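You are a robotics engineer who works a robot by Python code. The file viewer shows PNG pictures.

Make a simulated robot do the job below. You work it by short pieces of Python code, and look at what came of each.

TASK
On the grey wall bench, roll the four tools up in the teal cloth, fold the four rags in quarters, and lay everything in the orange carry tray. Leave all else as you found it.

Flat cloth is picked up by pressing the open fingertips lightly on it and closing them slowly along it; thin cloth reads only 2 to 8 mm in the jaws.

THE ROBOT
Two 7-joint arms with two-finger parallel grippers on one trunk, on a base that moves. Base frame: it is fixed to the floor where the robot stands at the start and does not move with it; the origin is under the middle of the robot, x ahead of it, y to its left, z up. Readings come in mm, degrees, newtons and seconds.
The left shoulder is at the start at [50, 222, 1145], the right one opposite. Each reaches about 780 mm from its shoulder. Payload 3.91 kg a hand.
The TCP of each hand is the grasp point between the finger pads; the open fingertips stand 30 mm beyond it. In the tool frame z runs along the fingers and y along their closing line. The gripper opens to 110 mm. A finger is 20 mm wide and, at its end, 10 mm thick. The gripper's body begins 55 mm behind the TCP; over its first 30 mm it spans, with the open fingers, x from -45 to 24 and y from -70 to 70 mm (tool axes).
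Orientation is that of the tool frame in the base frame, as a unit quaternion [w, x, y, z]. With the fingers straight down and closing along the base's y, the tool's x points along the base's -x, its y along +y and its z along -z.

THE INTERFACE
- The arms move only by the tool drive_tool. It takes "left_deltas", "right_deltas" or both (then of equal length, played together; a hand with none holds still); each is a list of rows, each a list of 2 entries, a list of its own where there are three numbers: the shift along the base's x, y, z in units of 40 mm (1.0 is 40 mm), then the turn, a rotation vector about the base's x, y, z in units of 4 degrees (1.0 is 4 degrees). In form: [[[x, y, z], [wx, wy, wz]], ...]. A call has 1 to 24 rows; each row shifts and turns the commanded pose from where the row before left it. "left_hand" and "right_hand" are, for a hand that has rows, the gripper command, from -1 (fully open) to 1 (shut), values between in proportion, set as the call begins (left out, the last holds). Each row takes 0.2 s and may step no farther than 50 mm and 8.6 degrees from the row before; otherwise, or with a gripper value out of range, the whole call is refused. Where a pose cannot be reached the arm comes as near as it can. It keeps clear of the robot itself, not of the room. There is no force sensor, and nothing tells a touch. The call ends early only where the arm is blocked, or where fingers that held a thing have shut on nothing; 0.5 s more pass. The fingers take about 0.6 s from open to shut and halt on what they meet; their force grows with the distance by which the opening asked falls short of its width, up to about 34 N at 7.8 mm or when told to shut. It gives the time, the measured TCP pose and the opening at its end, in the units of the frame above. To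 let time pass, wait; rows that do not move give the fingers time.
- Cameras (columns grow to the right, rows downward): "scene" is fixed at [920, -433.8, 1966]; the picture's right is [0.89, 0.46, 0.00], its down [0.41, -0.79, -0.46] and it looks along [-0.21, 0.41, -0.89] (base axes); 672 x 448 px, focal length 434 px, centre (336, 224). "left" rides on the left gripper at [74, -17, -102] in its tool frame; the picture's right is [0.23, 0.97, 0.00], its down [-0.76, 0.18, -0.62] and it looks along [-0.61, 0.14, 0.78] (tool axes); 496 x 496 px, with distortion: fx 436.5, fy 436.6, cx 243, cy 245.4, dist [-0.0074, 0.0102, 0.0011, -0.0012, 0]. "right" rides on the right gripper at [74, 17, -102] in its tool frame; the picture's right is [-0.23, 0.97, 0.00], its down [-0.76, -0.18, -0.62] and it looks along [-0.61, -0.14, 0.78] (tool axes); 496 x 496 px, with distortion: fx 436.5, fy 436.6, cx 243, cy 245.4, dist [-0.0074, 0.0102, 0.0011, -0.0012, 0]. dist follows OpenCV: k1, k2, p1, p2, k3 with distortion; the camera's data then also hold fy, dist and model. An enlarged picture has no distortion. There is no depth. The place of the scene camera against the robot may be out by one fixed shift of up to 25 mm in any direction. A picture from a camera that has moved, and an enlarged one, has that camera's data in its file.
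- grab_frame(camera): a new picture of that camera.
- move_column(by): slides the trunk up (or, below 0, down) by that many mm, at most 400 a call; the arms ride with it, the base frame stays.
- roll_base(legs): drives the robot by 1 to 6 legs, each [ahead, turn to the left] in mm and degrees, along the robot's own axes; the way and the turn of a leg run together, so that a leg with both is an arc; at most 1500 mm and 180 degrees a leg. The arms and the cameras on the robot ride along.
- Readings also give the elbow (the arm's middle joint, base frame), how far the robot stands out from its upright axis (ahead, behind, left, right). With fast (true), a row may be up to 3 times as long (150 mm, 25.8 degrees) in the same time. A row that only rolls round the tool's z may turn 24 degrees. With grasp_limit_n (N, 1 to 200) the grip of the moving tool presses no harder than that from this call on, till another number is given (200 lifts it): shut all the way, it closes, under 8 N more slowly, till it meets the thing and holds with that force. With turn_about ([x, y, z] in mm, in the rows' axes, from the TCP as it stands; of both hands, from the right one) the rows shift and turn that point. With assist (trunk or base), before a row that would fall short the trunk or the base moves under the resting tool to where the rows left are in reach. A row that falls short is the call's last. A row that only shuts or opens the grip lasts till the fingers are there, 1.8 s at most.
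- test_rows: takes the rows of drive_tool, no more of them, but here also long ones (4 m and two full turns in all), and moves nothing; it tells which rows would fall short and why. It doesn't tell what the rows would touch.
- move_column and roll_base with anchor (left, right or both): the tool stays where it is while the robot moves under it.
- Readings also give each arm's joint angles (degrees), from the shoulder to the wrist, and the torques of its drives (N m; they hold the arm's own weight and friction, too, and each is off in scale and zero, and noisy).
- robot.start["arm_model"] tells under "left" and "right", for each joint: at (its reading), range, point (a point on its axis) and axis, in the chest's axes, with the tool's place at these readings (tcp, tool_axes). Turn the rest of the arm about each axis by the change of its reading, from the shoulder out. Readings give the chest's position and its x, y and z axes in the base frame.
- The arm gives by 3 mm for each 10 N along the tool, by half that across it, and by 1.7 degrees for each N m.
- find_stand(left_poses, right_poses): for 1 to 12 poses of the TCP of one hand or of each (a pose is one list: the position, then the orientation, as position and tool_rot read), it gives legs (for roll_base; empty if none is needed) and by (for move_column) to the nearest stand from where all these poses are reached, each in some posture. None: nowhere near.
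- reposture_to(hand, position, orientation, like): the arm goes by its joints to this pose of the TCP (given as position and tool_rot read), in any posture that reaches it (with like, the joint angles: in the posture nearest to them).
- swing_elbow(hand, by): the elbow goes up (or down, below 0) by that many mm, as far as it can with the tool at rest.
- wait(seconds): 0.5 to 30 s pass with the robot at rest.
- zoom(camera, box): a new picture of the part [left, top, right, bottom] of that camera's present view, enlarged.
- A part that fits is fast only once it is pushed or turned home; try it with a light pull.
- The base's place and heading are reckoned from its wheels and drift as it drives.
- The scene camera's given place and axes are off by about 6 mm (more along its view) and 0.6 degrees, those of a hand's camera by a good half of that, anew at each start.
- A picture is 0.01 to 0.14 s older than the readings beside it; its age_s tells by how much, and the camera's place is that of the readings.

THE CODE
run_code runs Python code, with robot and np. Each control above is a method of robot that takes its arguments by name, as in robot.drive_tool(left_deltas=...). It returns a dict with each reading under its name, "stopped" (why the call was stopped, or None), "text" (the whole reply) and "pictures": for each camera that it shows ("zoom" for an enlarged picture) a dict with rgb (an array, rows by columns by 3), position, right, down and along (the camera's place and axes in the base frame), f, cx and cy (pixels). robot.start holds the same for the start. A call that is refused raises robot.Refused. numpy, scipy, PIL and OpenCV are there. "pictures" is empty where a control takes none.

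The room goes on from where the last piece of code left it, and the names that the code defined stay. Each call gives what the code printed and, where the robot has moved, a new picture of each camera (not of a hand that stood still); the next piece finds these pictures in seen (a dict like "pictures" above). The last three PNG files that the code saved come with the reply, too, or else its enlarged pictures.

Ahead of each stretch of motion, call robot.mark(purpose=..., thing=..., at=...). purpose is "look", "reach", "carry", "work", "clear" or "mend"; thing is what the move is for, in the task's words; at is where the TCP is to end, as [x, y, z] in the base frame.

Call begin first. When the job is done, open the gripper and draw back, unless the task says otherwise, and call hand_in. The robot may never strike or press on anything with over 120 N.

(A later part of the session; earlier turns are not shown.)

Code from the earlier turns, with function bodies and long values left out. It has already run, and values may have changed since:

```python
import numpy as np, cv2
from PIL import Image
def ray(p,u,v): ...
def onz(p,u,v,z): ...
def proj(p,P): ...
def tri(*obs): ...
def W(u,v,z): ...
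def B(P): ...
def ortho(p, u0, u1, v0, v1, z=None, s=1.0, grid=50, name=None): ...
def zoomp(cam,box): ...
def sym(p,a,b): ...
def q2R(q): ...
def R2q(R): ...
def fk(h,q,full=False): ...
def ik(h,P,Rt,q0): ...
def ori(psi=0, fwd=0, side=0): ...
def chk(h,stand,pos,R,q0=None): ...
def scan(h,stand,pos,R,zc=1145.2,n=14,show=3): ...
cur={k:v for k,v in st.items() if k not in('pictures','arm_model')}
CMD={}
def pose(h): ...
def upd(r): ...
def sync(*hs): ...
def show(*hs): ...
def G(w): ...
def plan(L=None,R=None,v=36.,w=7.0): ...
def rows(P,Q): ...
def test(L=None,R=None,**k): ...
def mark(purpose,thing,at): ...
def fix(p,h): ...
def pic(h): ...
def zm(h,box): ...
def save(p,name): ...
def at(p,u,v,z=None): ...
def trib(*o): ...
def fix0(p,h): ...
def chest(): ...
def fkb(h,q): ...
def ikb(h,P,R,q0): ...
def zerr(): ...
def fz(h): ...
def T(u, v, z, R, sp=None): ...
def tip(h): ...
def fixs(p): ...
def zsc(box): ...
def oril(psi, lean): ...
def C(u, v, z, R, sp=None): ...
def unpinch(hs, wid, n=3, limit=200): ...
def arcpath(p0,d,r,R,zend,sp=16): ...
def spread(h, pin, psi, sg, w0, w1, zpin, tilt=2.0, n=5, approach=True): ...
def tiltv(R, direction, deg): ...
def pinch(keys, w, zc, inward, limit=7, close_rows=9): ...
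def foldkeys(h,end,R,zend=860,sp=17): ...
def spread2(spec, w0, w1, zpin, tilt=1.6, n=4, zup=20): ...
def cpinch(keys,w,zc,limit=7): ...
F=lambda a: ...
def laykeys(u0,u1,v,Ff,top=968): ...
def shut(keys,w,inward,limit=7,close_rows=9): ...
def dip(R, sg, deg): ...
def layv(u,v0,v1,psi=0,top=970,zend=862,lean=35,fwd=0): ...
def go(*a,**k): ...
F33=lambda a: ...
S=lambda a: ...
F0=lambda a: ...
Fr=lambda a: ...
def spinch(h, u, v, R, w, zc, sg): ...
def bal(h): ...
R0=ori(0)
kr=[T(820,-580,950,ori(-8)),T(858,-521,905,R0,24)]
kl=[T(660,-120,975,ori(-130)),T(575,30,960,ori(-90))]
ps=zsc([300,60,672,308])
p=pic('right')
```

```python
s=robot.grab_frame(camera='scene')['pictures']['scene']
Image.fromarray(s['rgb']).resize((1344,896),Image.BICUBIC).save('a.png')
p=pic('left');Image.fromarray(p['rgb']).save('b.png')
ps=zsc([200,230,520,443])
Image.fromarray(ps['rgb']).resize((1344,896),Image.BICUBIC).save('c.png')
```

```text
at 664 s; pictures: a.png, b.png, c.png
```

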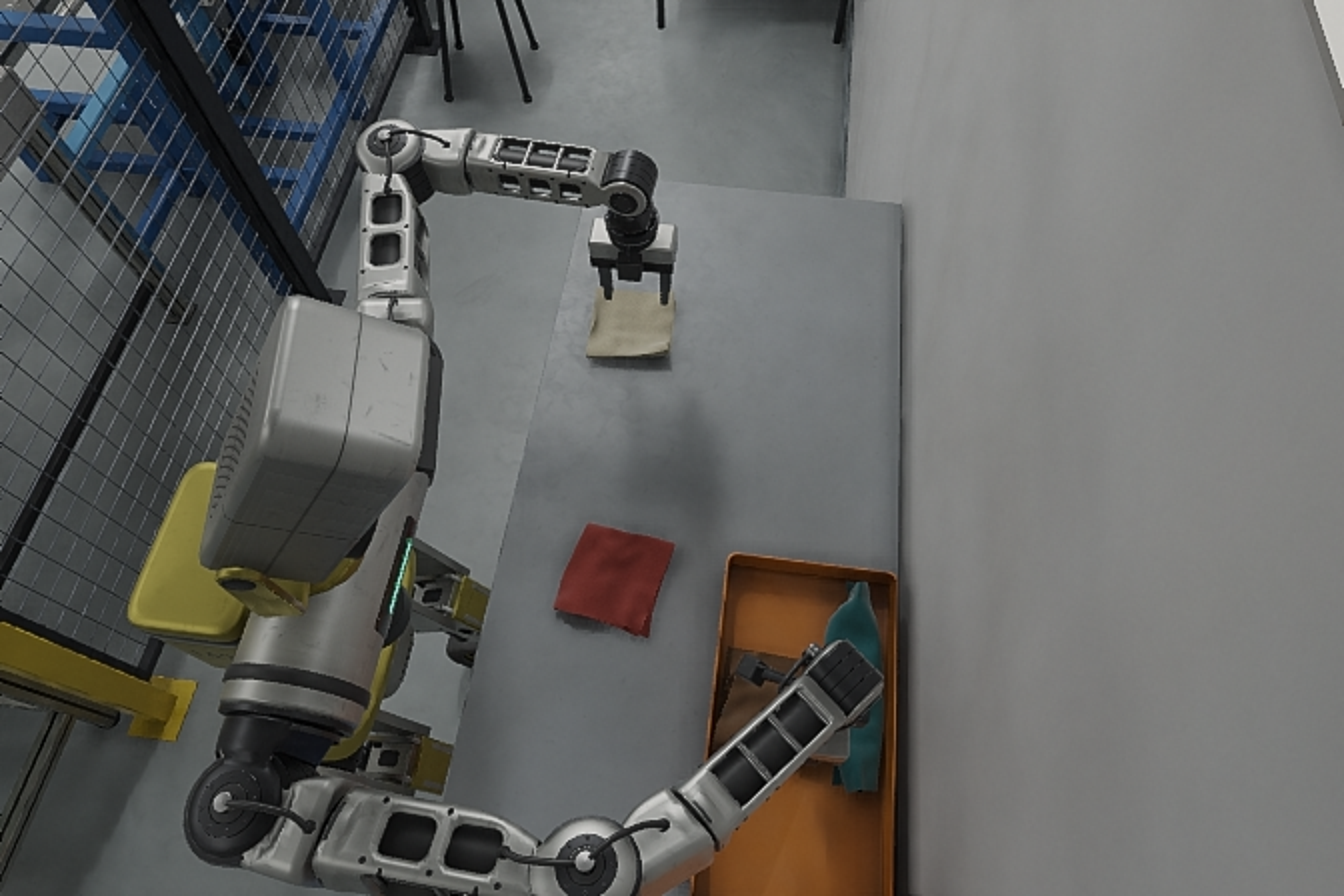

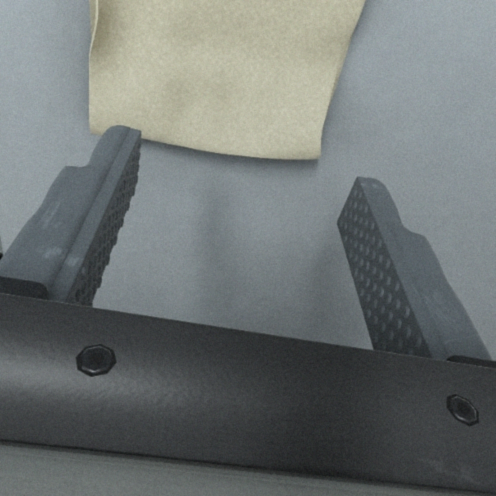

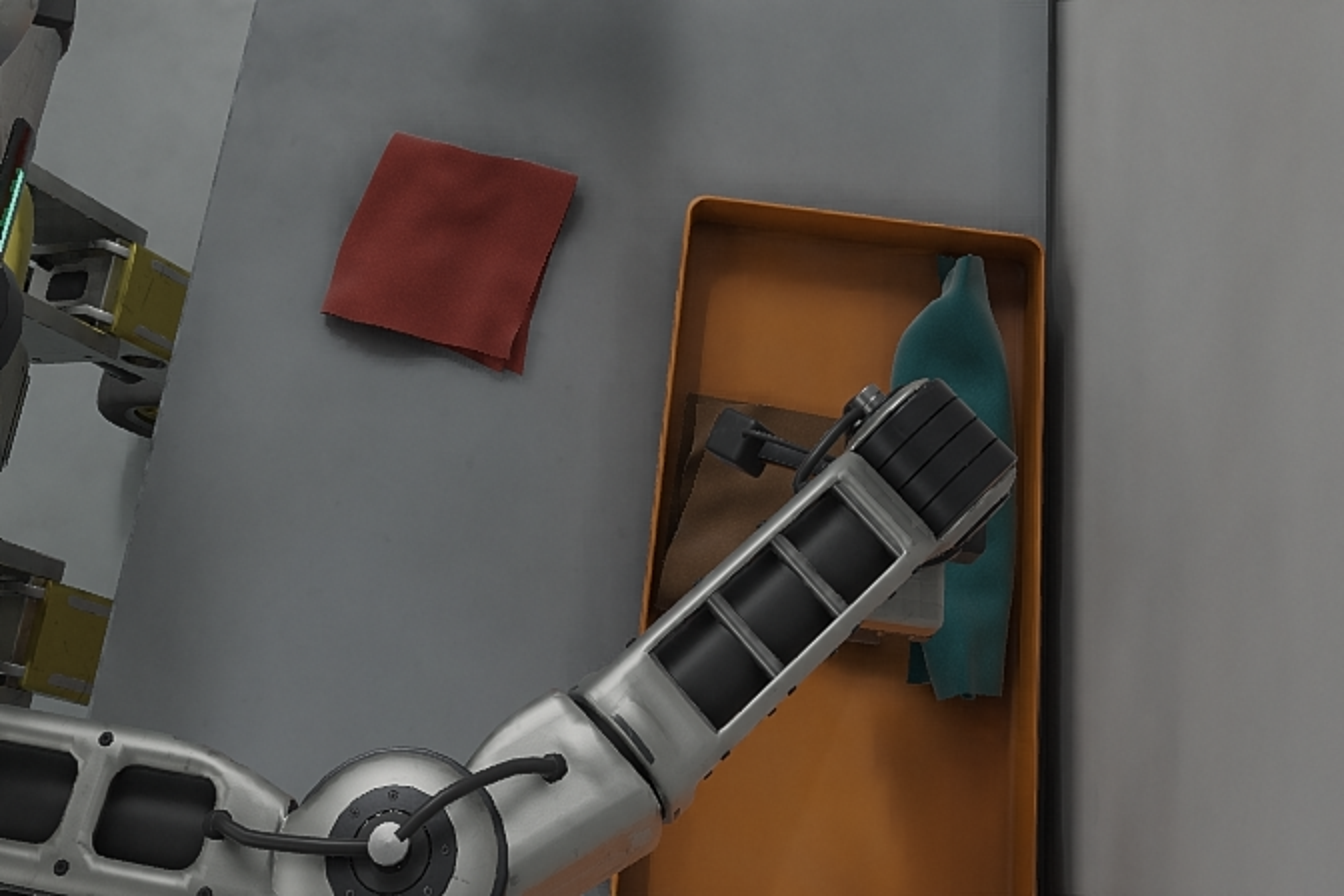

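```python
mark('mend','brown rag',(858,-521,885))
R0=CMD['right'][1]
print(R0.round(3))
go(R=[T(858,-521,868,R0,15),T(858,-521,856,R0,5)],gr=43,grasp_limit_n=200,quiet=True)
print(bal('right'),tip('right'))
p=pic('right');Image.fromarray(p['rgb']).save('b.png')
```

```text
[[-1. -0.  0.]
 [-0.  1.  0.]
 [-0.  0. -1.]]
(-0.04, 3.1, 859.1) [ 858.3 -519.8  859.1]
at 665 s; pictures: scene, right, b.png
```

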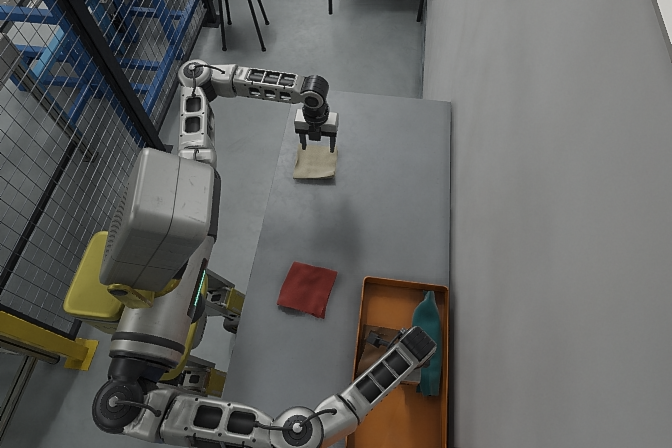

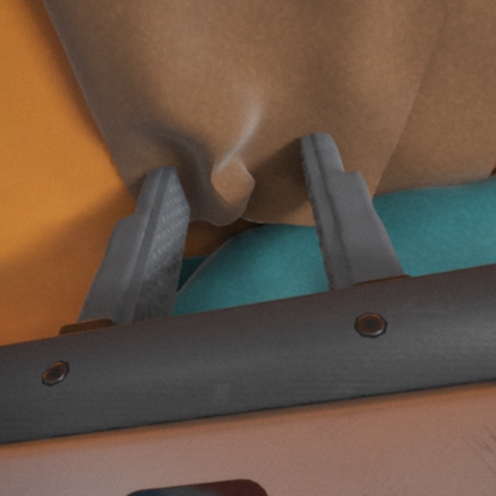

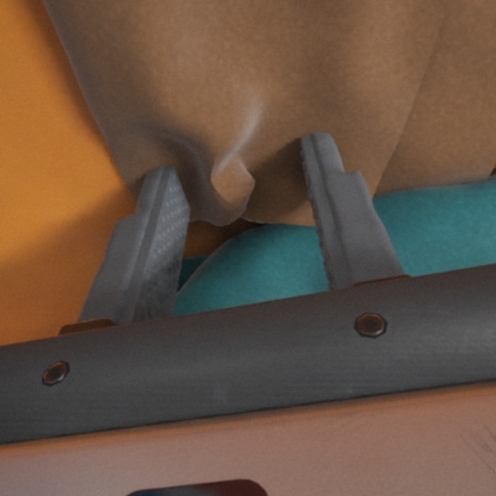

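```python
P,R=CMD['right']
R1=dip(R,-1,0.1)
for w in (54,65,75):
    go(R=[(P+np.array([0,-(w-43)/2,0]),R1,20)],gr=w,quiet=True)
    print(w,cur['right_grip_width'],bal('right'),tip('right'))
p=pic('right');Image.fromarray(p['rgb']).save('b.png')
ortho(p,760,960,-680,-400,z=858,s=3,name='c.png');
```

```text
54 53.8 (-0.41, 2.7, 858.7) [ 858.2 -524.9  858.7]
65 64.6 (-0.18, 2.7, 858.7) [ 858.3 -530.3  858.7]
75 75.4 (-0.47, 2.6, 858.6) [ 858.6 -536.   858.6]
at 668 s; pictures: scene, right, b.png, c.png
```

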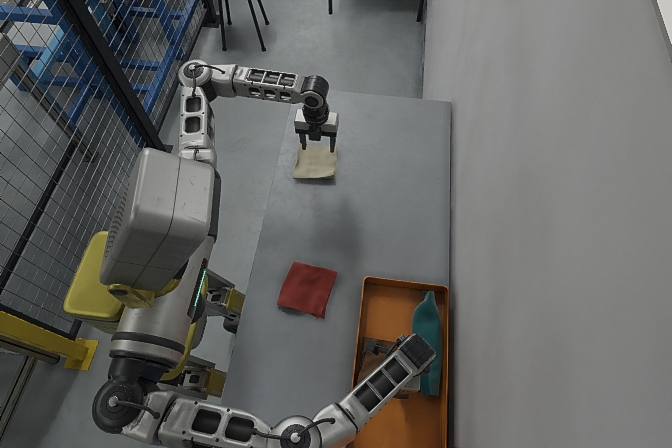

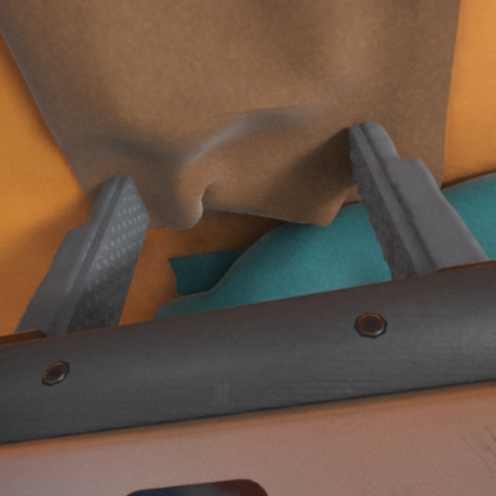

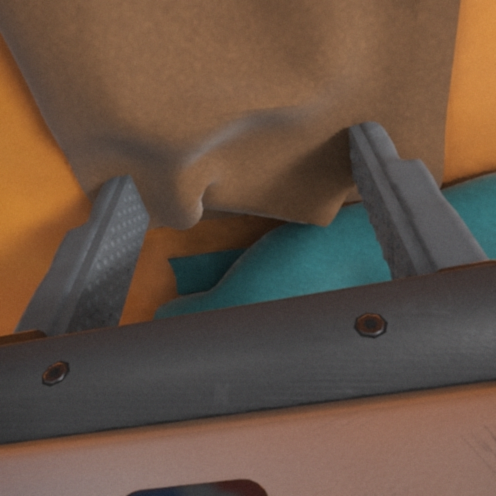

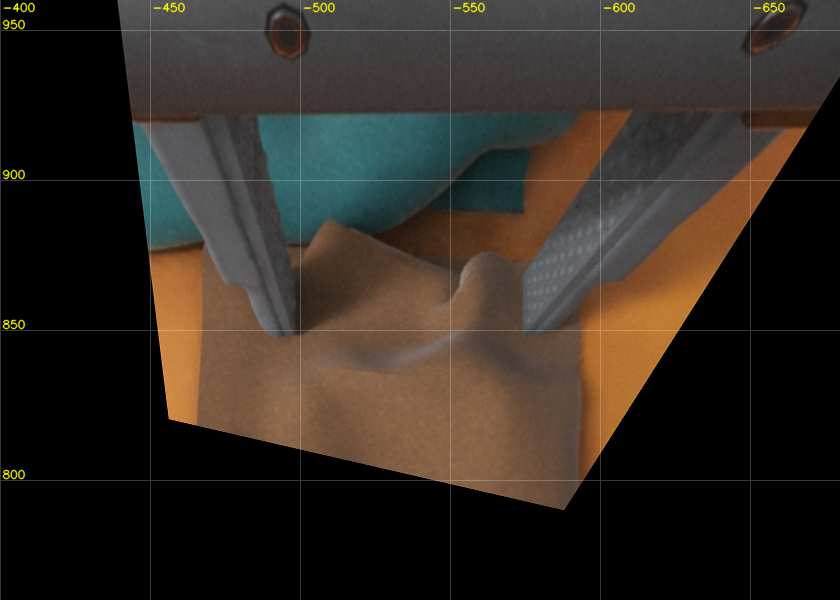

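```python
z=zm('right',[100,60,380,280]);
im=z['rgb'].astype(float);im=np.clip((im-30)*1.6,0,255).astype(np.uint8)
Image.fromarray(im).resize((im.shape[1]*2,im.shape[0]*2),Image.BICUBIC).save('b.png')
ps=zsc([330,310,470,403])
Image.fromarray(np.clip(ps['rgb']*1.6,0,255).astype(np.uint8)).resize((1344,896),Image.BICUBIC).save('c.png')
```

```text
at 668 s; pictures: b.png, c.png
```

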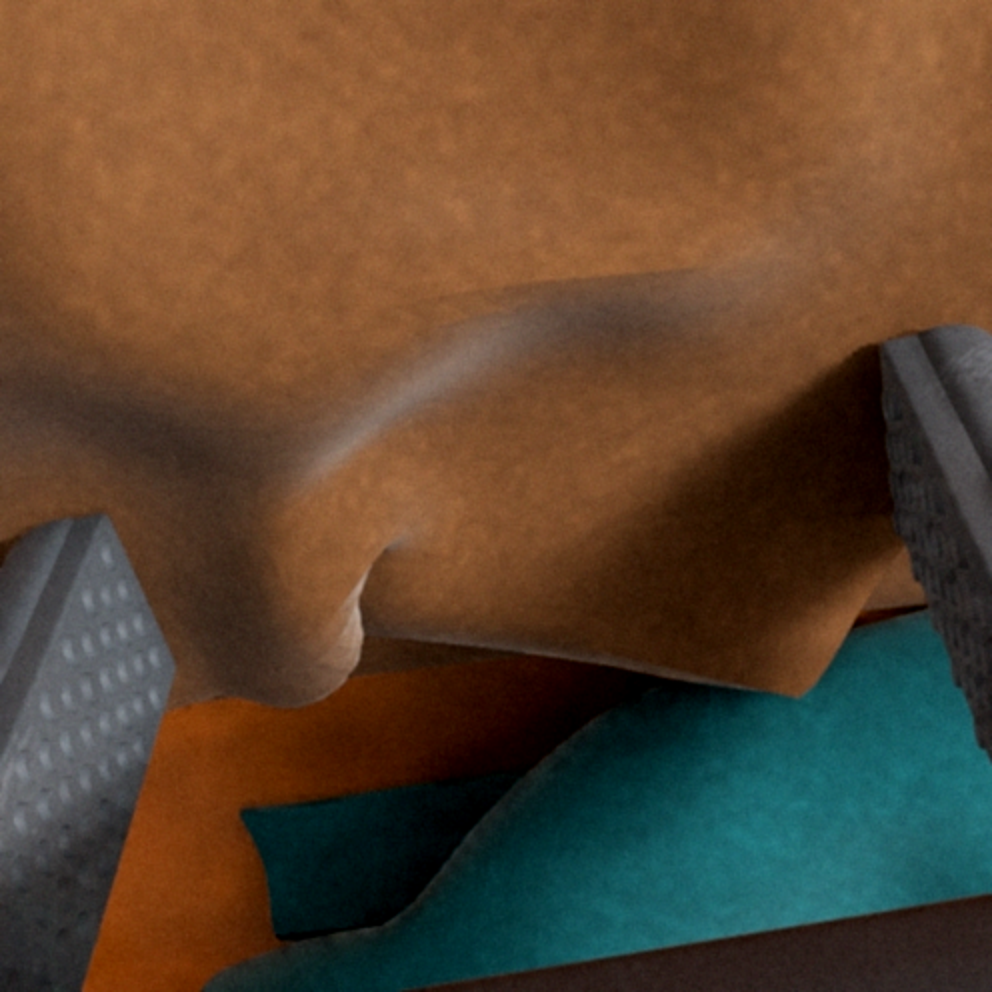

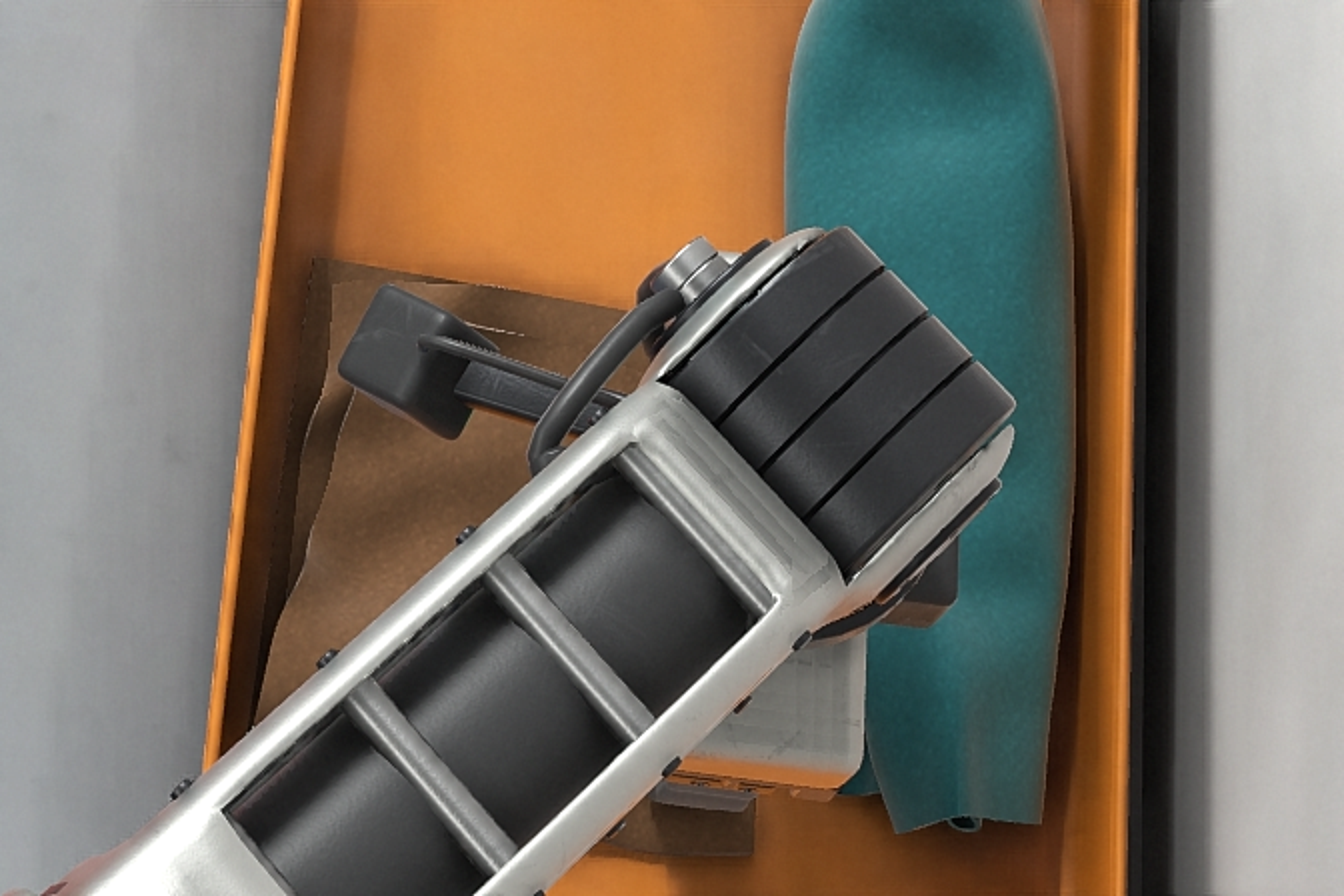

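```python
mark('carry','brown rag',(872,-650,887))
R1=CMD['right'][1]
go(R=[T(862,-545,856.8,R1,8),T(872,-625,856.8,R1,12)],gr=75,quiet=True)
print(cur['right_grip_width'],bal('right'),tip('right'))
p=pic('right');Image.fromarray(p['rgb']).save('b.png')
ortho(p,760,960,-780,-500,z=858,s=3,name='c.png');
```

```text
75.4 (-0.45, 2.0, 858.8) [ 872.3 -624.1  858.8]
at 670 s; pictures: scene, right, b.png, c.png
```

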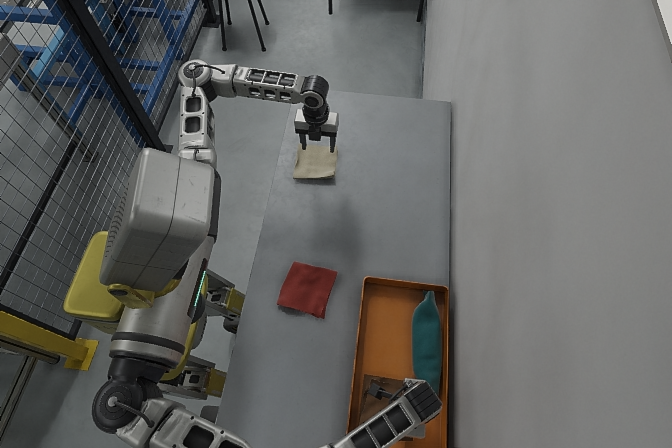

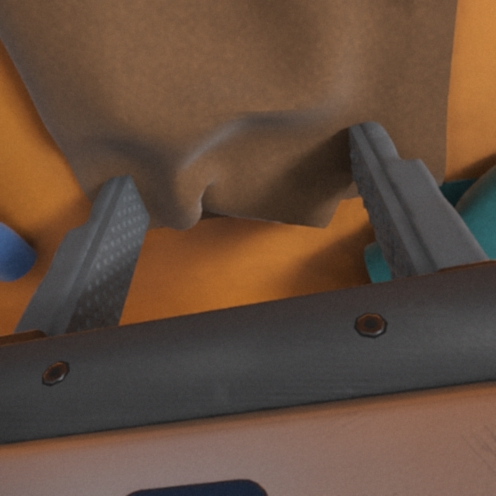

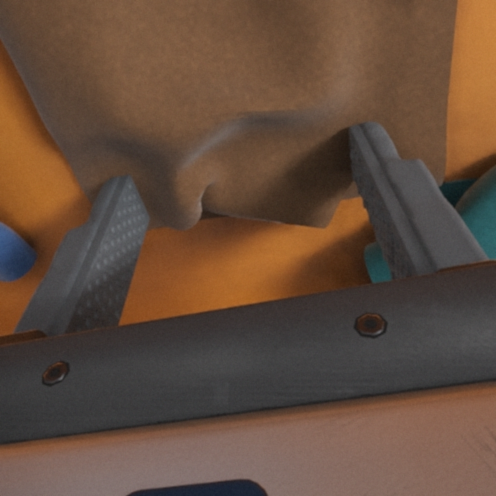

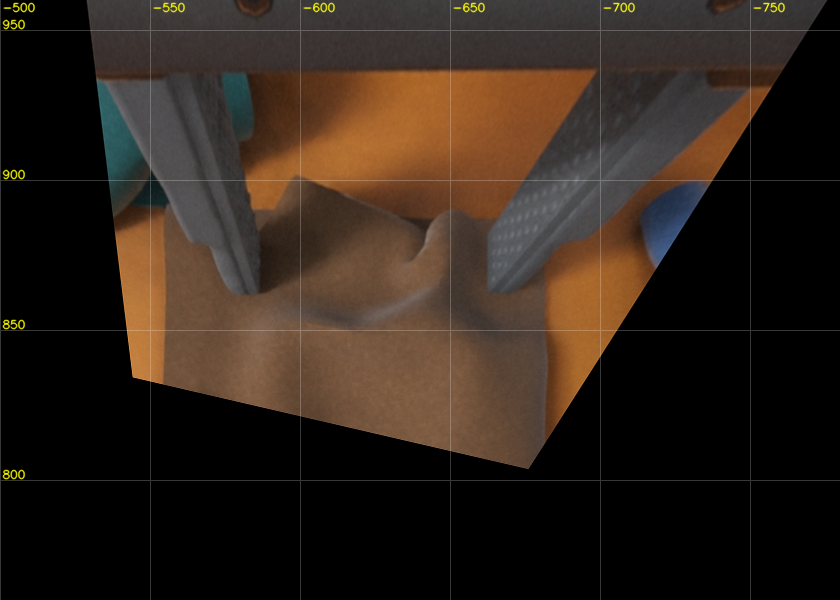

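```python
go(R=[T(872,-653,856.8,R1,10)],gr=75,quiet=True)
print(cur['right_grip_width'],bal('right'),tip('right'))
mark('mend','brown rag',(872,-666,887))
go(R=[T(872,-653,884,R1,14)],gr=75,quiet=True)
p=pic('right');Image.fromarray(p['rgb']).save('b.png')
ortho(p,760,960,-780,-500,z=860,s=3,name='c.png');
```

```text
75.4 (-0.45, 2.0, 858.8) [ 872.8 -652.4  858.8]
at 671 s; pictures: scene, right, b.png, c.png
```

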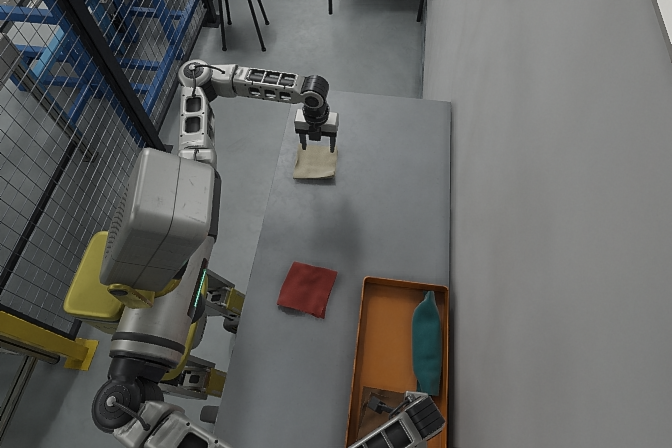

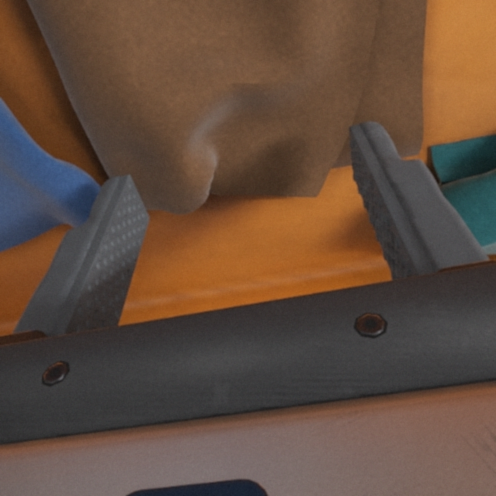

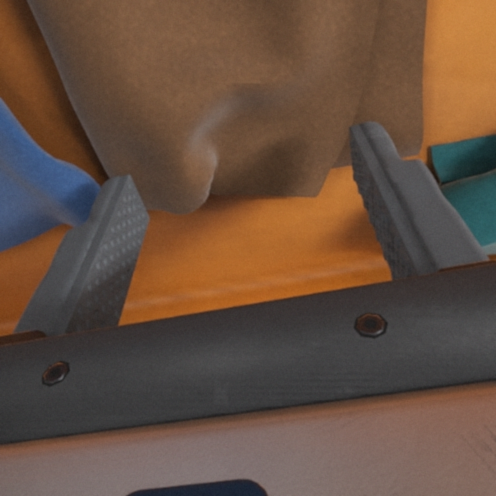

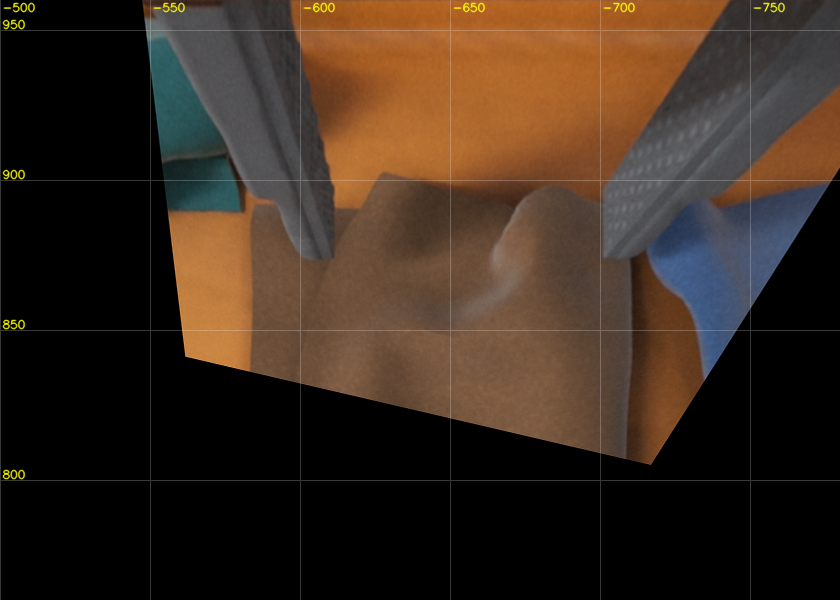

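```python
R0=ori(0)
go(R=[T(876,-671.5,880,R0,7)],gr=53,quiet=True)
go(R=[T(876,-671.5,866,R0,8),T(876,-671.5,854.5,R0,5)],gr=53,quiet=True)
print(cur['right_grip_width'],bal('right'),tip('right'))
p=pic('right');Image.fromarray(p['rgb']).save('b.png')
ortho(p,760,960,-780,-500,z=858,s=3,name='c.png');
```

```text
53.3 (-0.12, 3.8, 858.3) [ 877.1 -670.8  858.3]
at 674 s; pictures: scene, right, b.png, c.png
```

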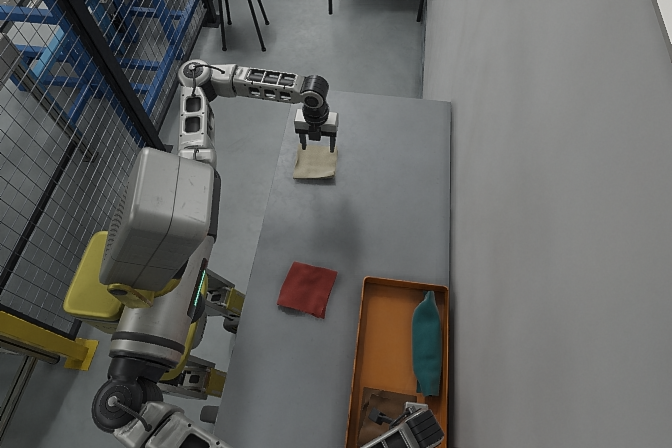

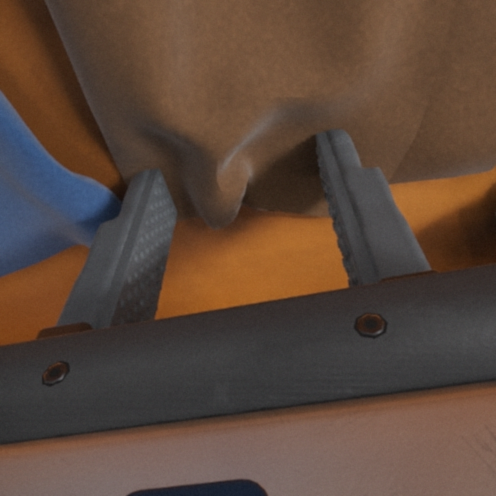

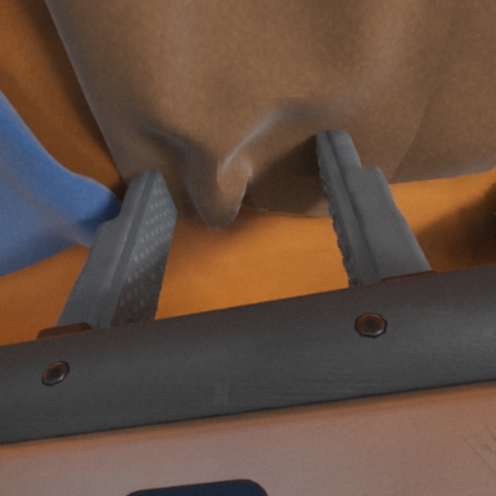

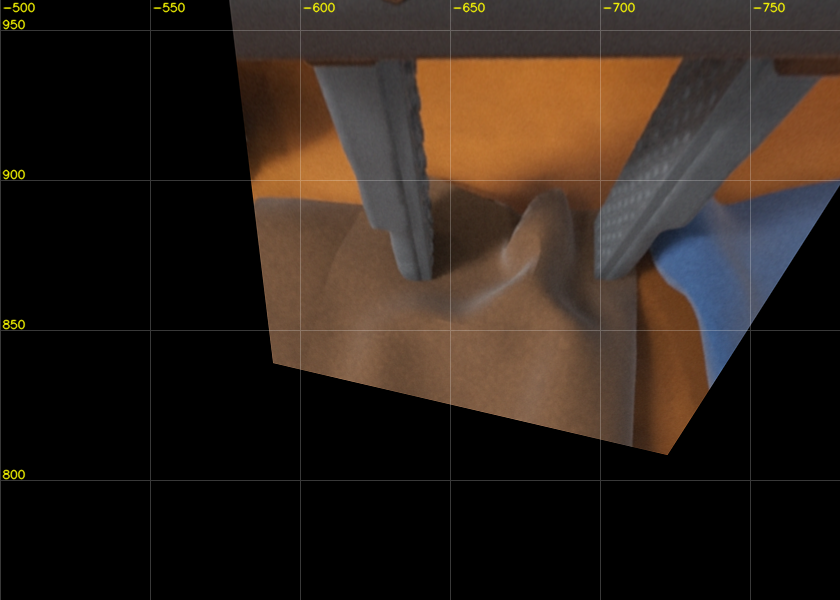

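```python
P=CMD['right'][0].copy();R2=dip(R0,1,0.15)
for w in (67,):
    go(R=[(P+np.array([0,(w-53)/2,0]),R2,20)],gr=w,quiet=True)
    print(w,cur['right_grip_width'],bal('right'),tip('right'))
p=pic('right');Image.fromarray(p['rgb']).save('b.png')
ortho(p,760,960,-780,-500,z=858,s=3,name='c.png');
```

```text
67 67.4 (-0.61, 3.4, 857.9) [ 877.5 -665.   857.9]
at 675 s; pictures: scene, right, b.png, c.png
```

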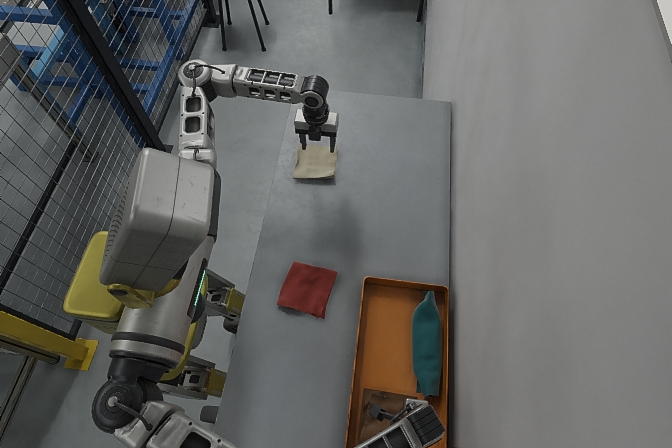

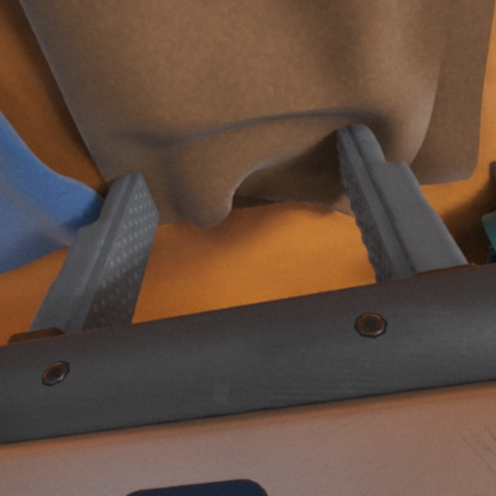

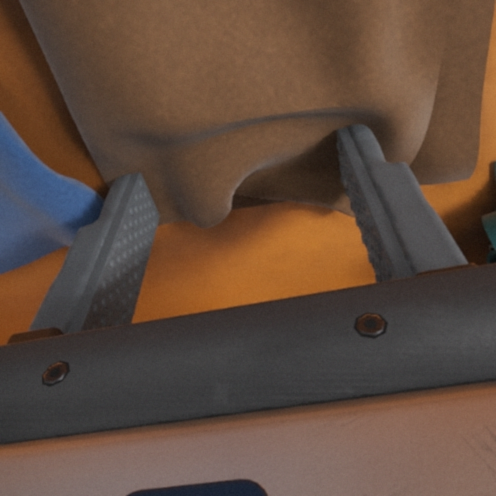

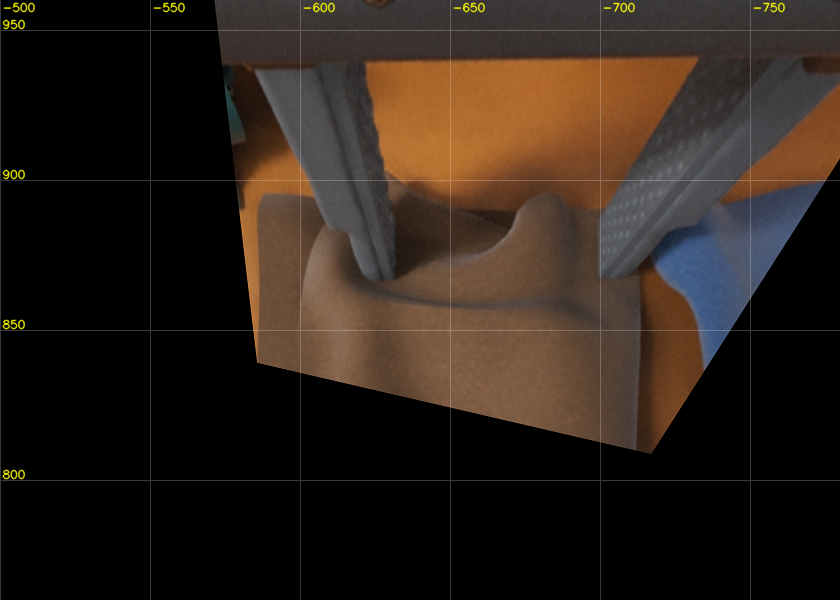

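```python
z=zm('right',[140,70,400,270]);
im=z['rgb'].astype(float);im=np.clip((im-25)*1.9,0,255).astype(np.uint8)
Image.fromarray(im).resize((im.shape[1]*2,im.shape[0]*2),Image.BICUBIC).save('b.png')
```

```text
at 675 s; pictures: b.png
```

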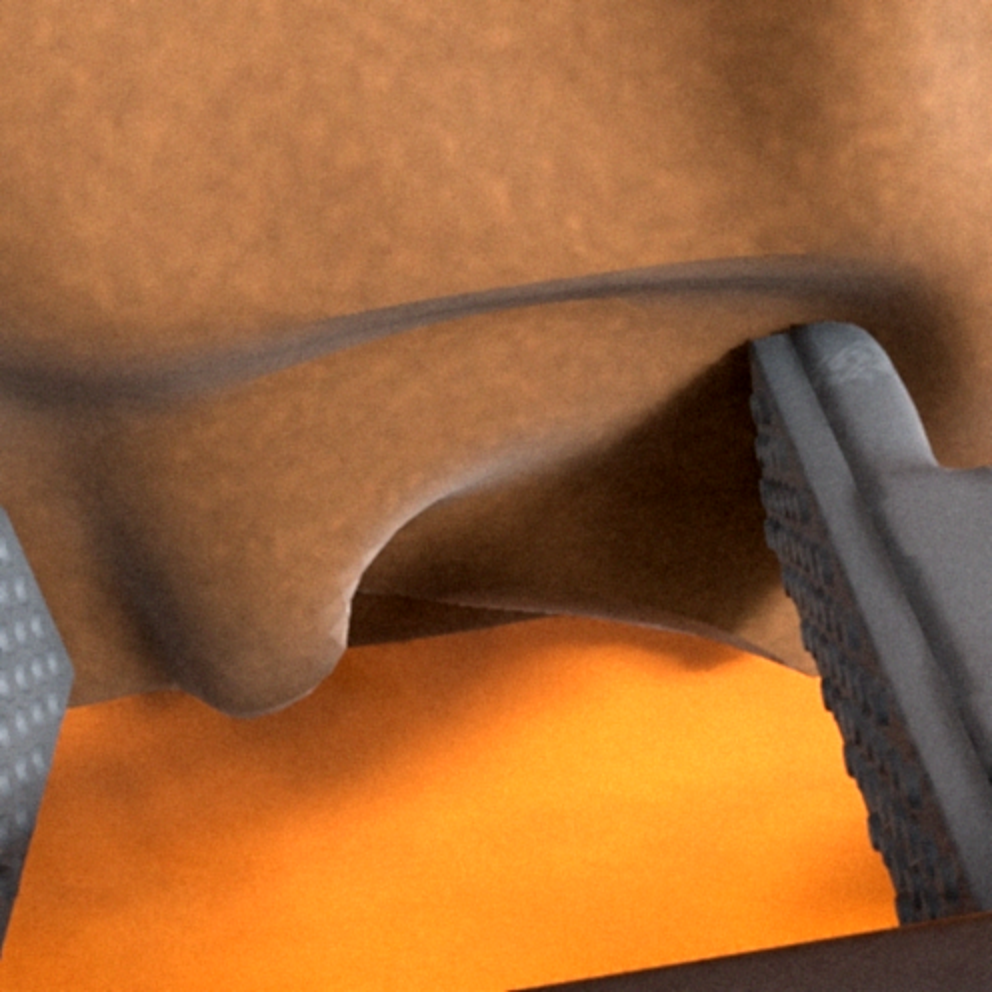

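```python
R3=dip(R0,1,0.9)
go(R=[(P+np.array([0,7,-0.5]),R3,20)],gr=67,quiet=True)
print(cur['right_grip_width'],bal('right'),tip('right'))
w=80
go(R=[(P+np.array([0,(w-53)/2,-0.5]),R3,20)],gr=w,quiet=True)
print(w,cur['right_grip_width'],bal('right'),tip('right'))
p=pic('right');Image.fromarray(p['rgb']).save('b.png')
ortho(p,760,960,-780,-500,z=858,s=3,name='c.png');
```

```text
67.2 (-0.25, 3.8, 857.8) [ 877.1 -665.2  857.8]
80 79.9 (-0.33, 3.6, 857.6) [ 877.4 -659.5  857.6]
at 676 s; pictures: scene, right, b.png, c.png
```

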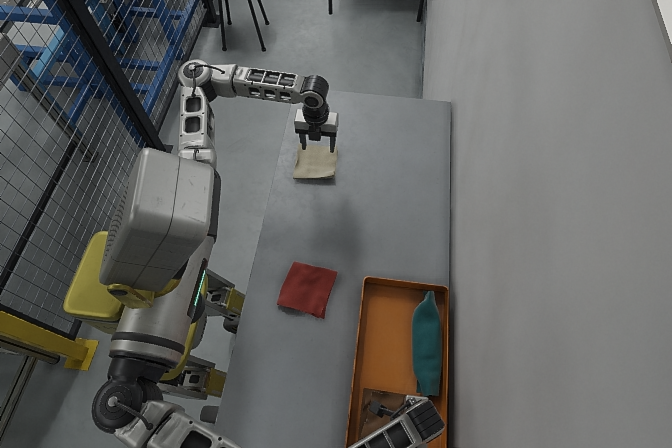

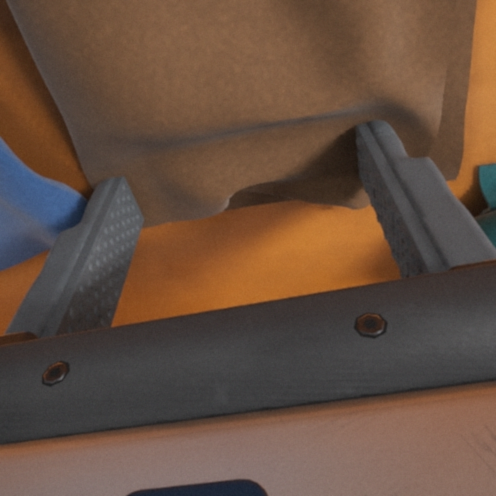

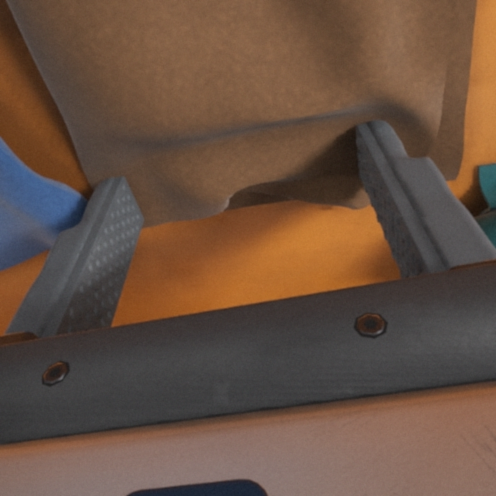

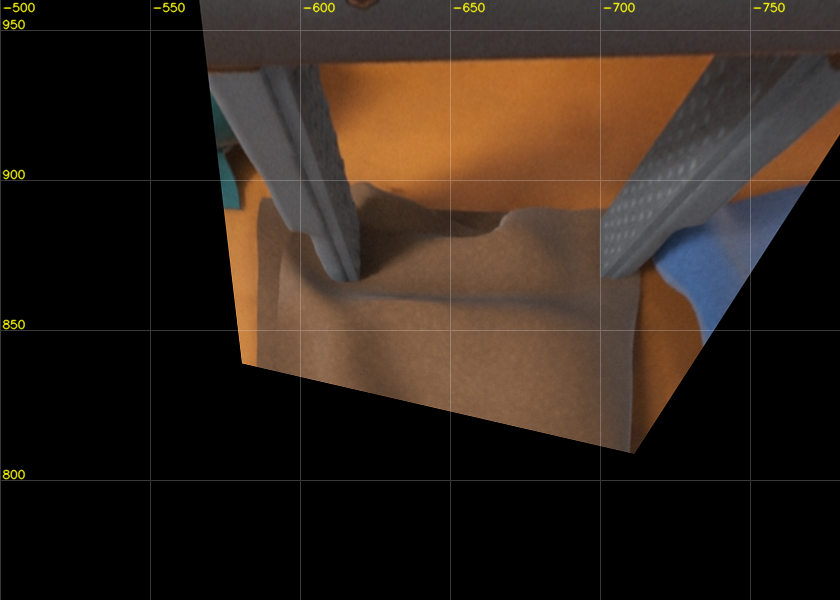

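```python
w=86
go(R=[(P+np.array([-1,(w-53)/2,-0.5]),dip(R0,1,1.0),20)],gr=w,quiet=True)
print(w,cur['right_grip_width'],bal('right'),tip('right'))
mark('clear','brown rag',(850,-655,960))
go(R=[T(876,-655,875,R0,10),T(862,-655,935,R0,25)],gr=w,quiet=True)
p=pic('right');Image.fromarray(p['rgb']).save('b.png')
ortho(p,740,960,-780,-500,z=860,s=3,name='c.png');
```

```text
86 85.2 (-0.15, 3.8, 857.8) [ 876.8 -656.5  857.8]
at 678 s; pictures: scene, right, b.png, c.png
```

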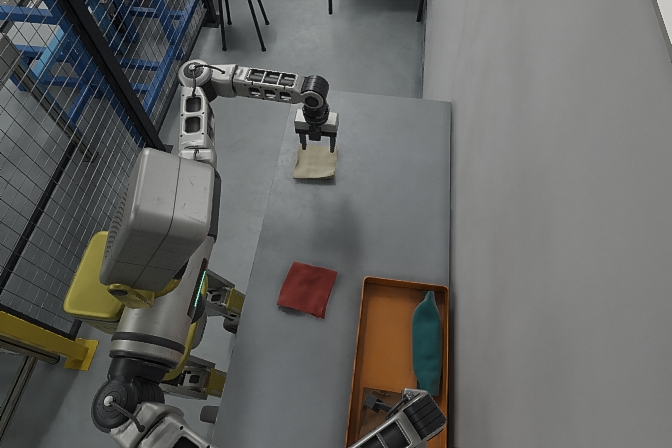

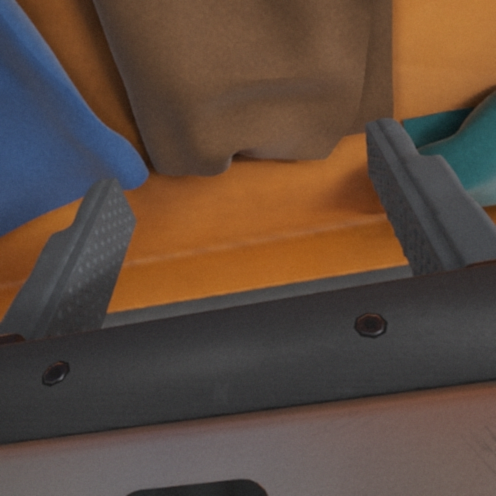

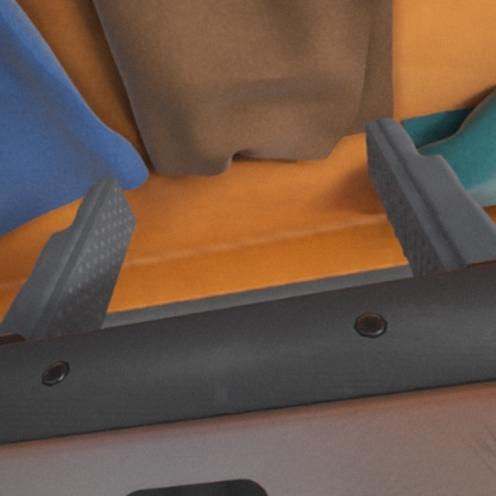

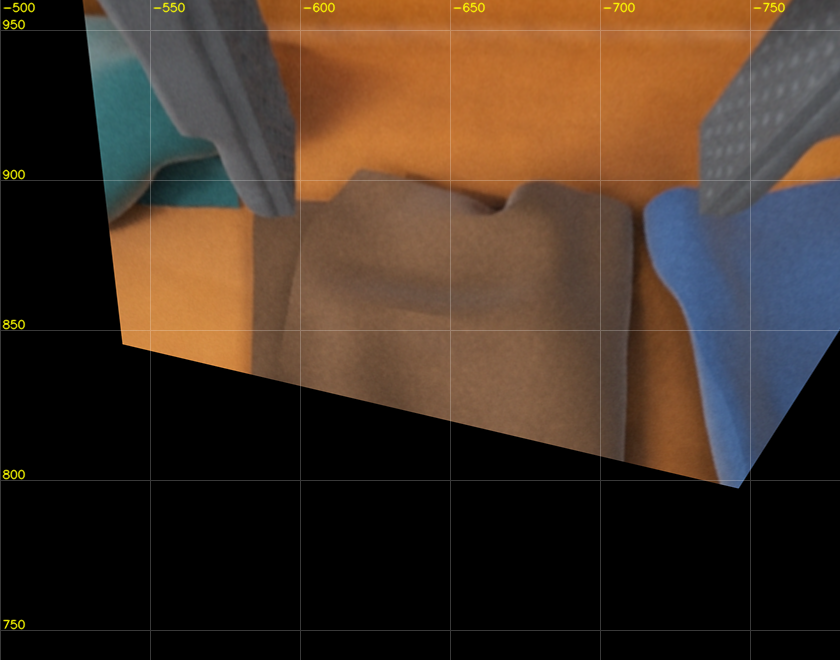

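```python
ps=zsc([250,110,400,210])
ortho(ps,400,680,-90,190,z=853,s=3,name='a.png')
p=pic('left')
ortho(p,400,680,-90,190,z=855,s=3,name='b.png')
for j in robot.start['arm_model']['left']['joints'] if 'joints' in robot.start['arm_model']['left'] else []: print(j['range'])
for a in (50,65,80):
    for v in (50,):
        print(a,v)
        test(L=[T(520,v,900,ori(-90,0),40),T(430,v,900,ori(-90,a*0.6),40),T(415,v,860,ori(-90,a),40),T(432,v,850,ori(-90,a),40)])
```

```text
50 50
10 rows: left hand would fall short: row 7, 8, 9 (row 7: joint 2, 7 at its end (1 is at the shoulder); short by 5.0 mm and 2.0 degrees; another posture of the arm reaches the last pose; with assist the robot looks for a place from which the rows are in reach)
65 50
12 rows: left hand would fall short: row 8, 9, 10, 11 (row 8: joint 2, 7 at its end (1 is at the shoulder); short by 17.0 mm and 7.0 degrees; another posture of the arm reaches the last pose; with assist the robot looks for a place from which the rows are in reach)
80 50
15 rows: left hand would fall short: row 9, 10, 11, 12, 13, 14 (row 9: joint 2, 7 at its end (1 is at the shoulder); short by 15.0 mm and 6.0 degrees; another posture of the arm reaches the last pose; with assist the robot looks for a place from which the rows are in reach)
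at 678 s; pictures: scene, a.png, b.png
```

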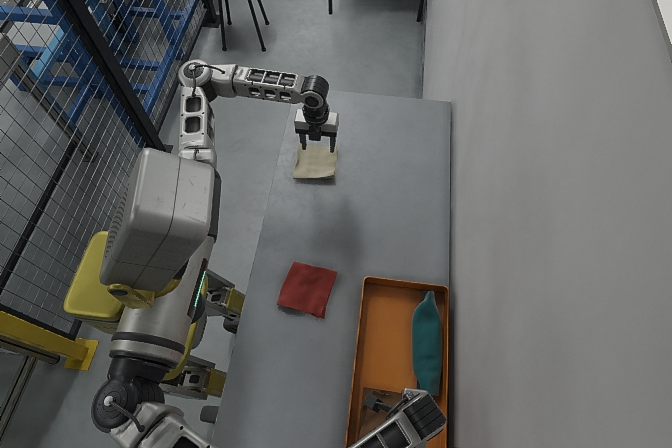

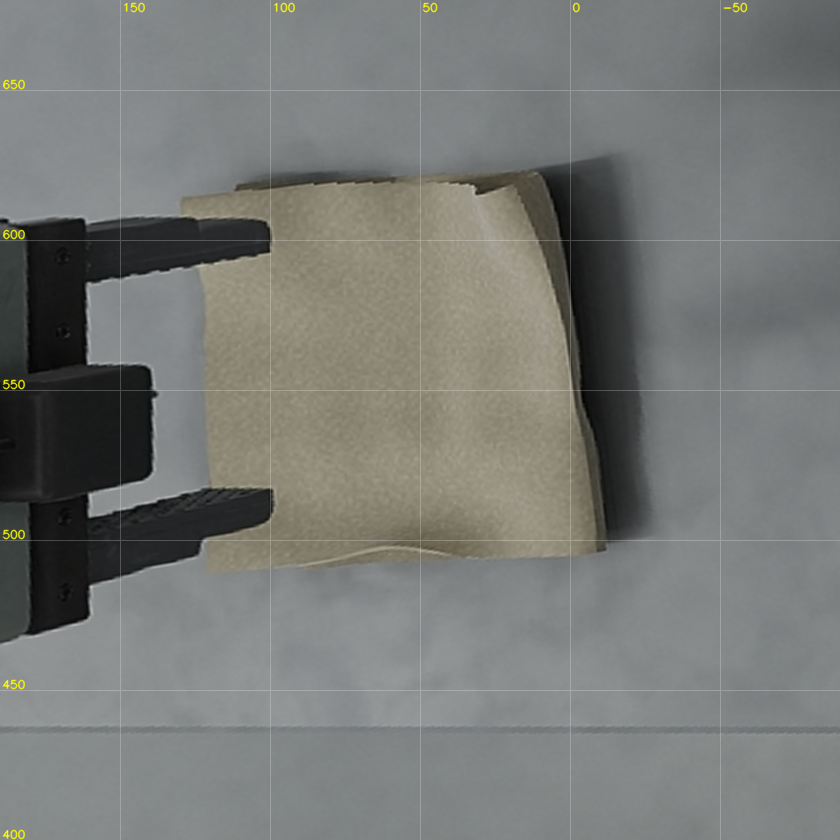

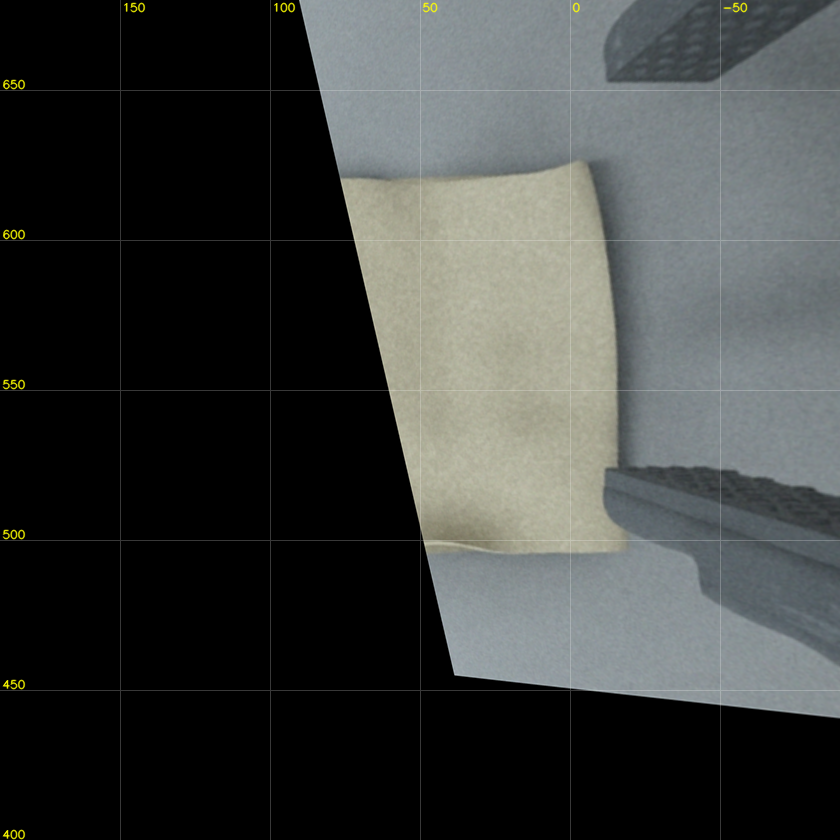

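```python
am=robot.start['arm_model']['left']
print(type(am), am.keys() if isinstance(am,dict) else len(am))
print(am)
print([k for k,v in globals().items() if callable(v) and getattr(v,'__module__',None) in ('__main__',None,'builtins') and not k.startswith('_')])
print({k:cur[k] for k in cur if 'chest' in k})
```

```text
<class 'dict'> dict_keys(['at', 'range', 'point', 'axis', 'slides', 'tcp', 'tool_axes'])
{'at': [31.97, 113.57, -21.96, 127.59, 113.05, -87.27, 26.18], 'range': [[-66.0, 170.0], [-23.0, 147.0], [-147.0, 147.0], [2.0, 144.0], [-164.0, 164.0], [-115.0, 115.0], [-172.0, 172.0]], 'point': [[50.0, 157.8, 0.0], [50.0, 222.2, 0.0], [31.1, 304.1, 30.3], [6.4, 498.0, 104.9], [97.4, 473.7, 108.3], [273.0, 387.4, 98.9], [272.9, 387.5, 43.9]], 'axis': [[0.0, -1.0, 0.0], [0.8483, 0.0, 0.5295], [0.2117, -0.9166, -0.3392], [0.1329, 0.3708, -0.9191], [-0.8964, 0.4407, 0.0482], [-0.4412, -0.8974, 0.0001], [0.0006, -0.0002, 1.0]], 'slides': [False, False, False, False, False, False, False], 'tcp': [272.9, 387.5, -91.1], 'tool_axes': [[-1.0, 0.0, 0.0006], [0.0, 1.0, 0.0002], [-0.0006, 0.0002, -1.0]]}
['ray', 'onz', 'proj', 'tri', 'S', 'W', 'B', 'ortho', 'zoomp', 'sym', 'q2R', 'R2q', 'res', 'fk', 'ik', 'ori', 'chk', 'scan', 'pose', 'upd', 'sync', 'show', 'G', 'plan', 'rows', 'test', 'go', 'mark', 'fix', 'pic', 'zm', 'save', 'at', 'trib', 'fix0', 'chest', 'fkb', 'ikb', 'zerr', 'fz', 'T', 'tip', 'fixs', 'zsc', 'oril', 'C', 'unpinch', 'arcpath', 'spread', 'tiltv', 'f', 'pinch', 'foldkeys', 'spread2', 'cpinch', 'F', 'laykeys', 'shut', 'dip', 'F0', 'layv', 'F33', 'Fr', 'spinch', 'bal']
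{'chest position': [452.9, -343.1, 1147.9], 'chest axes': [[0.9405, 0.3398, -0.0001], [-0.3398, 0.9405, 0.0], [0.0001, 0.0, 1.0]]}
at 678 s; pictures: none, as the robot has not moved
```

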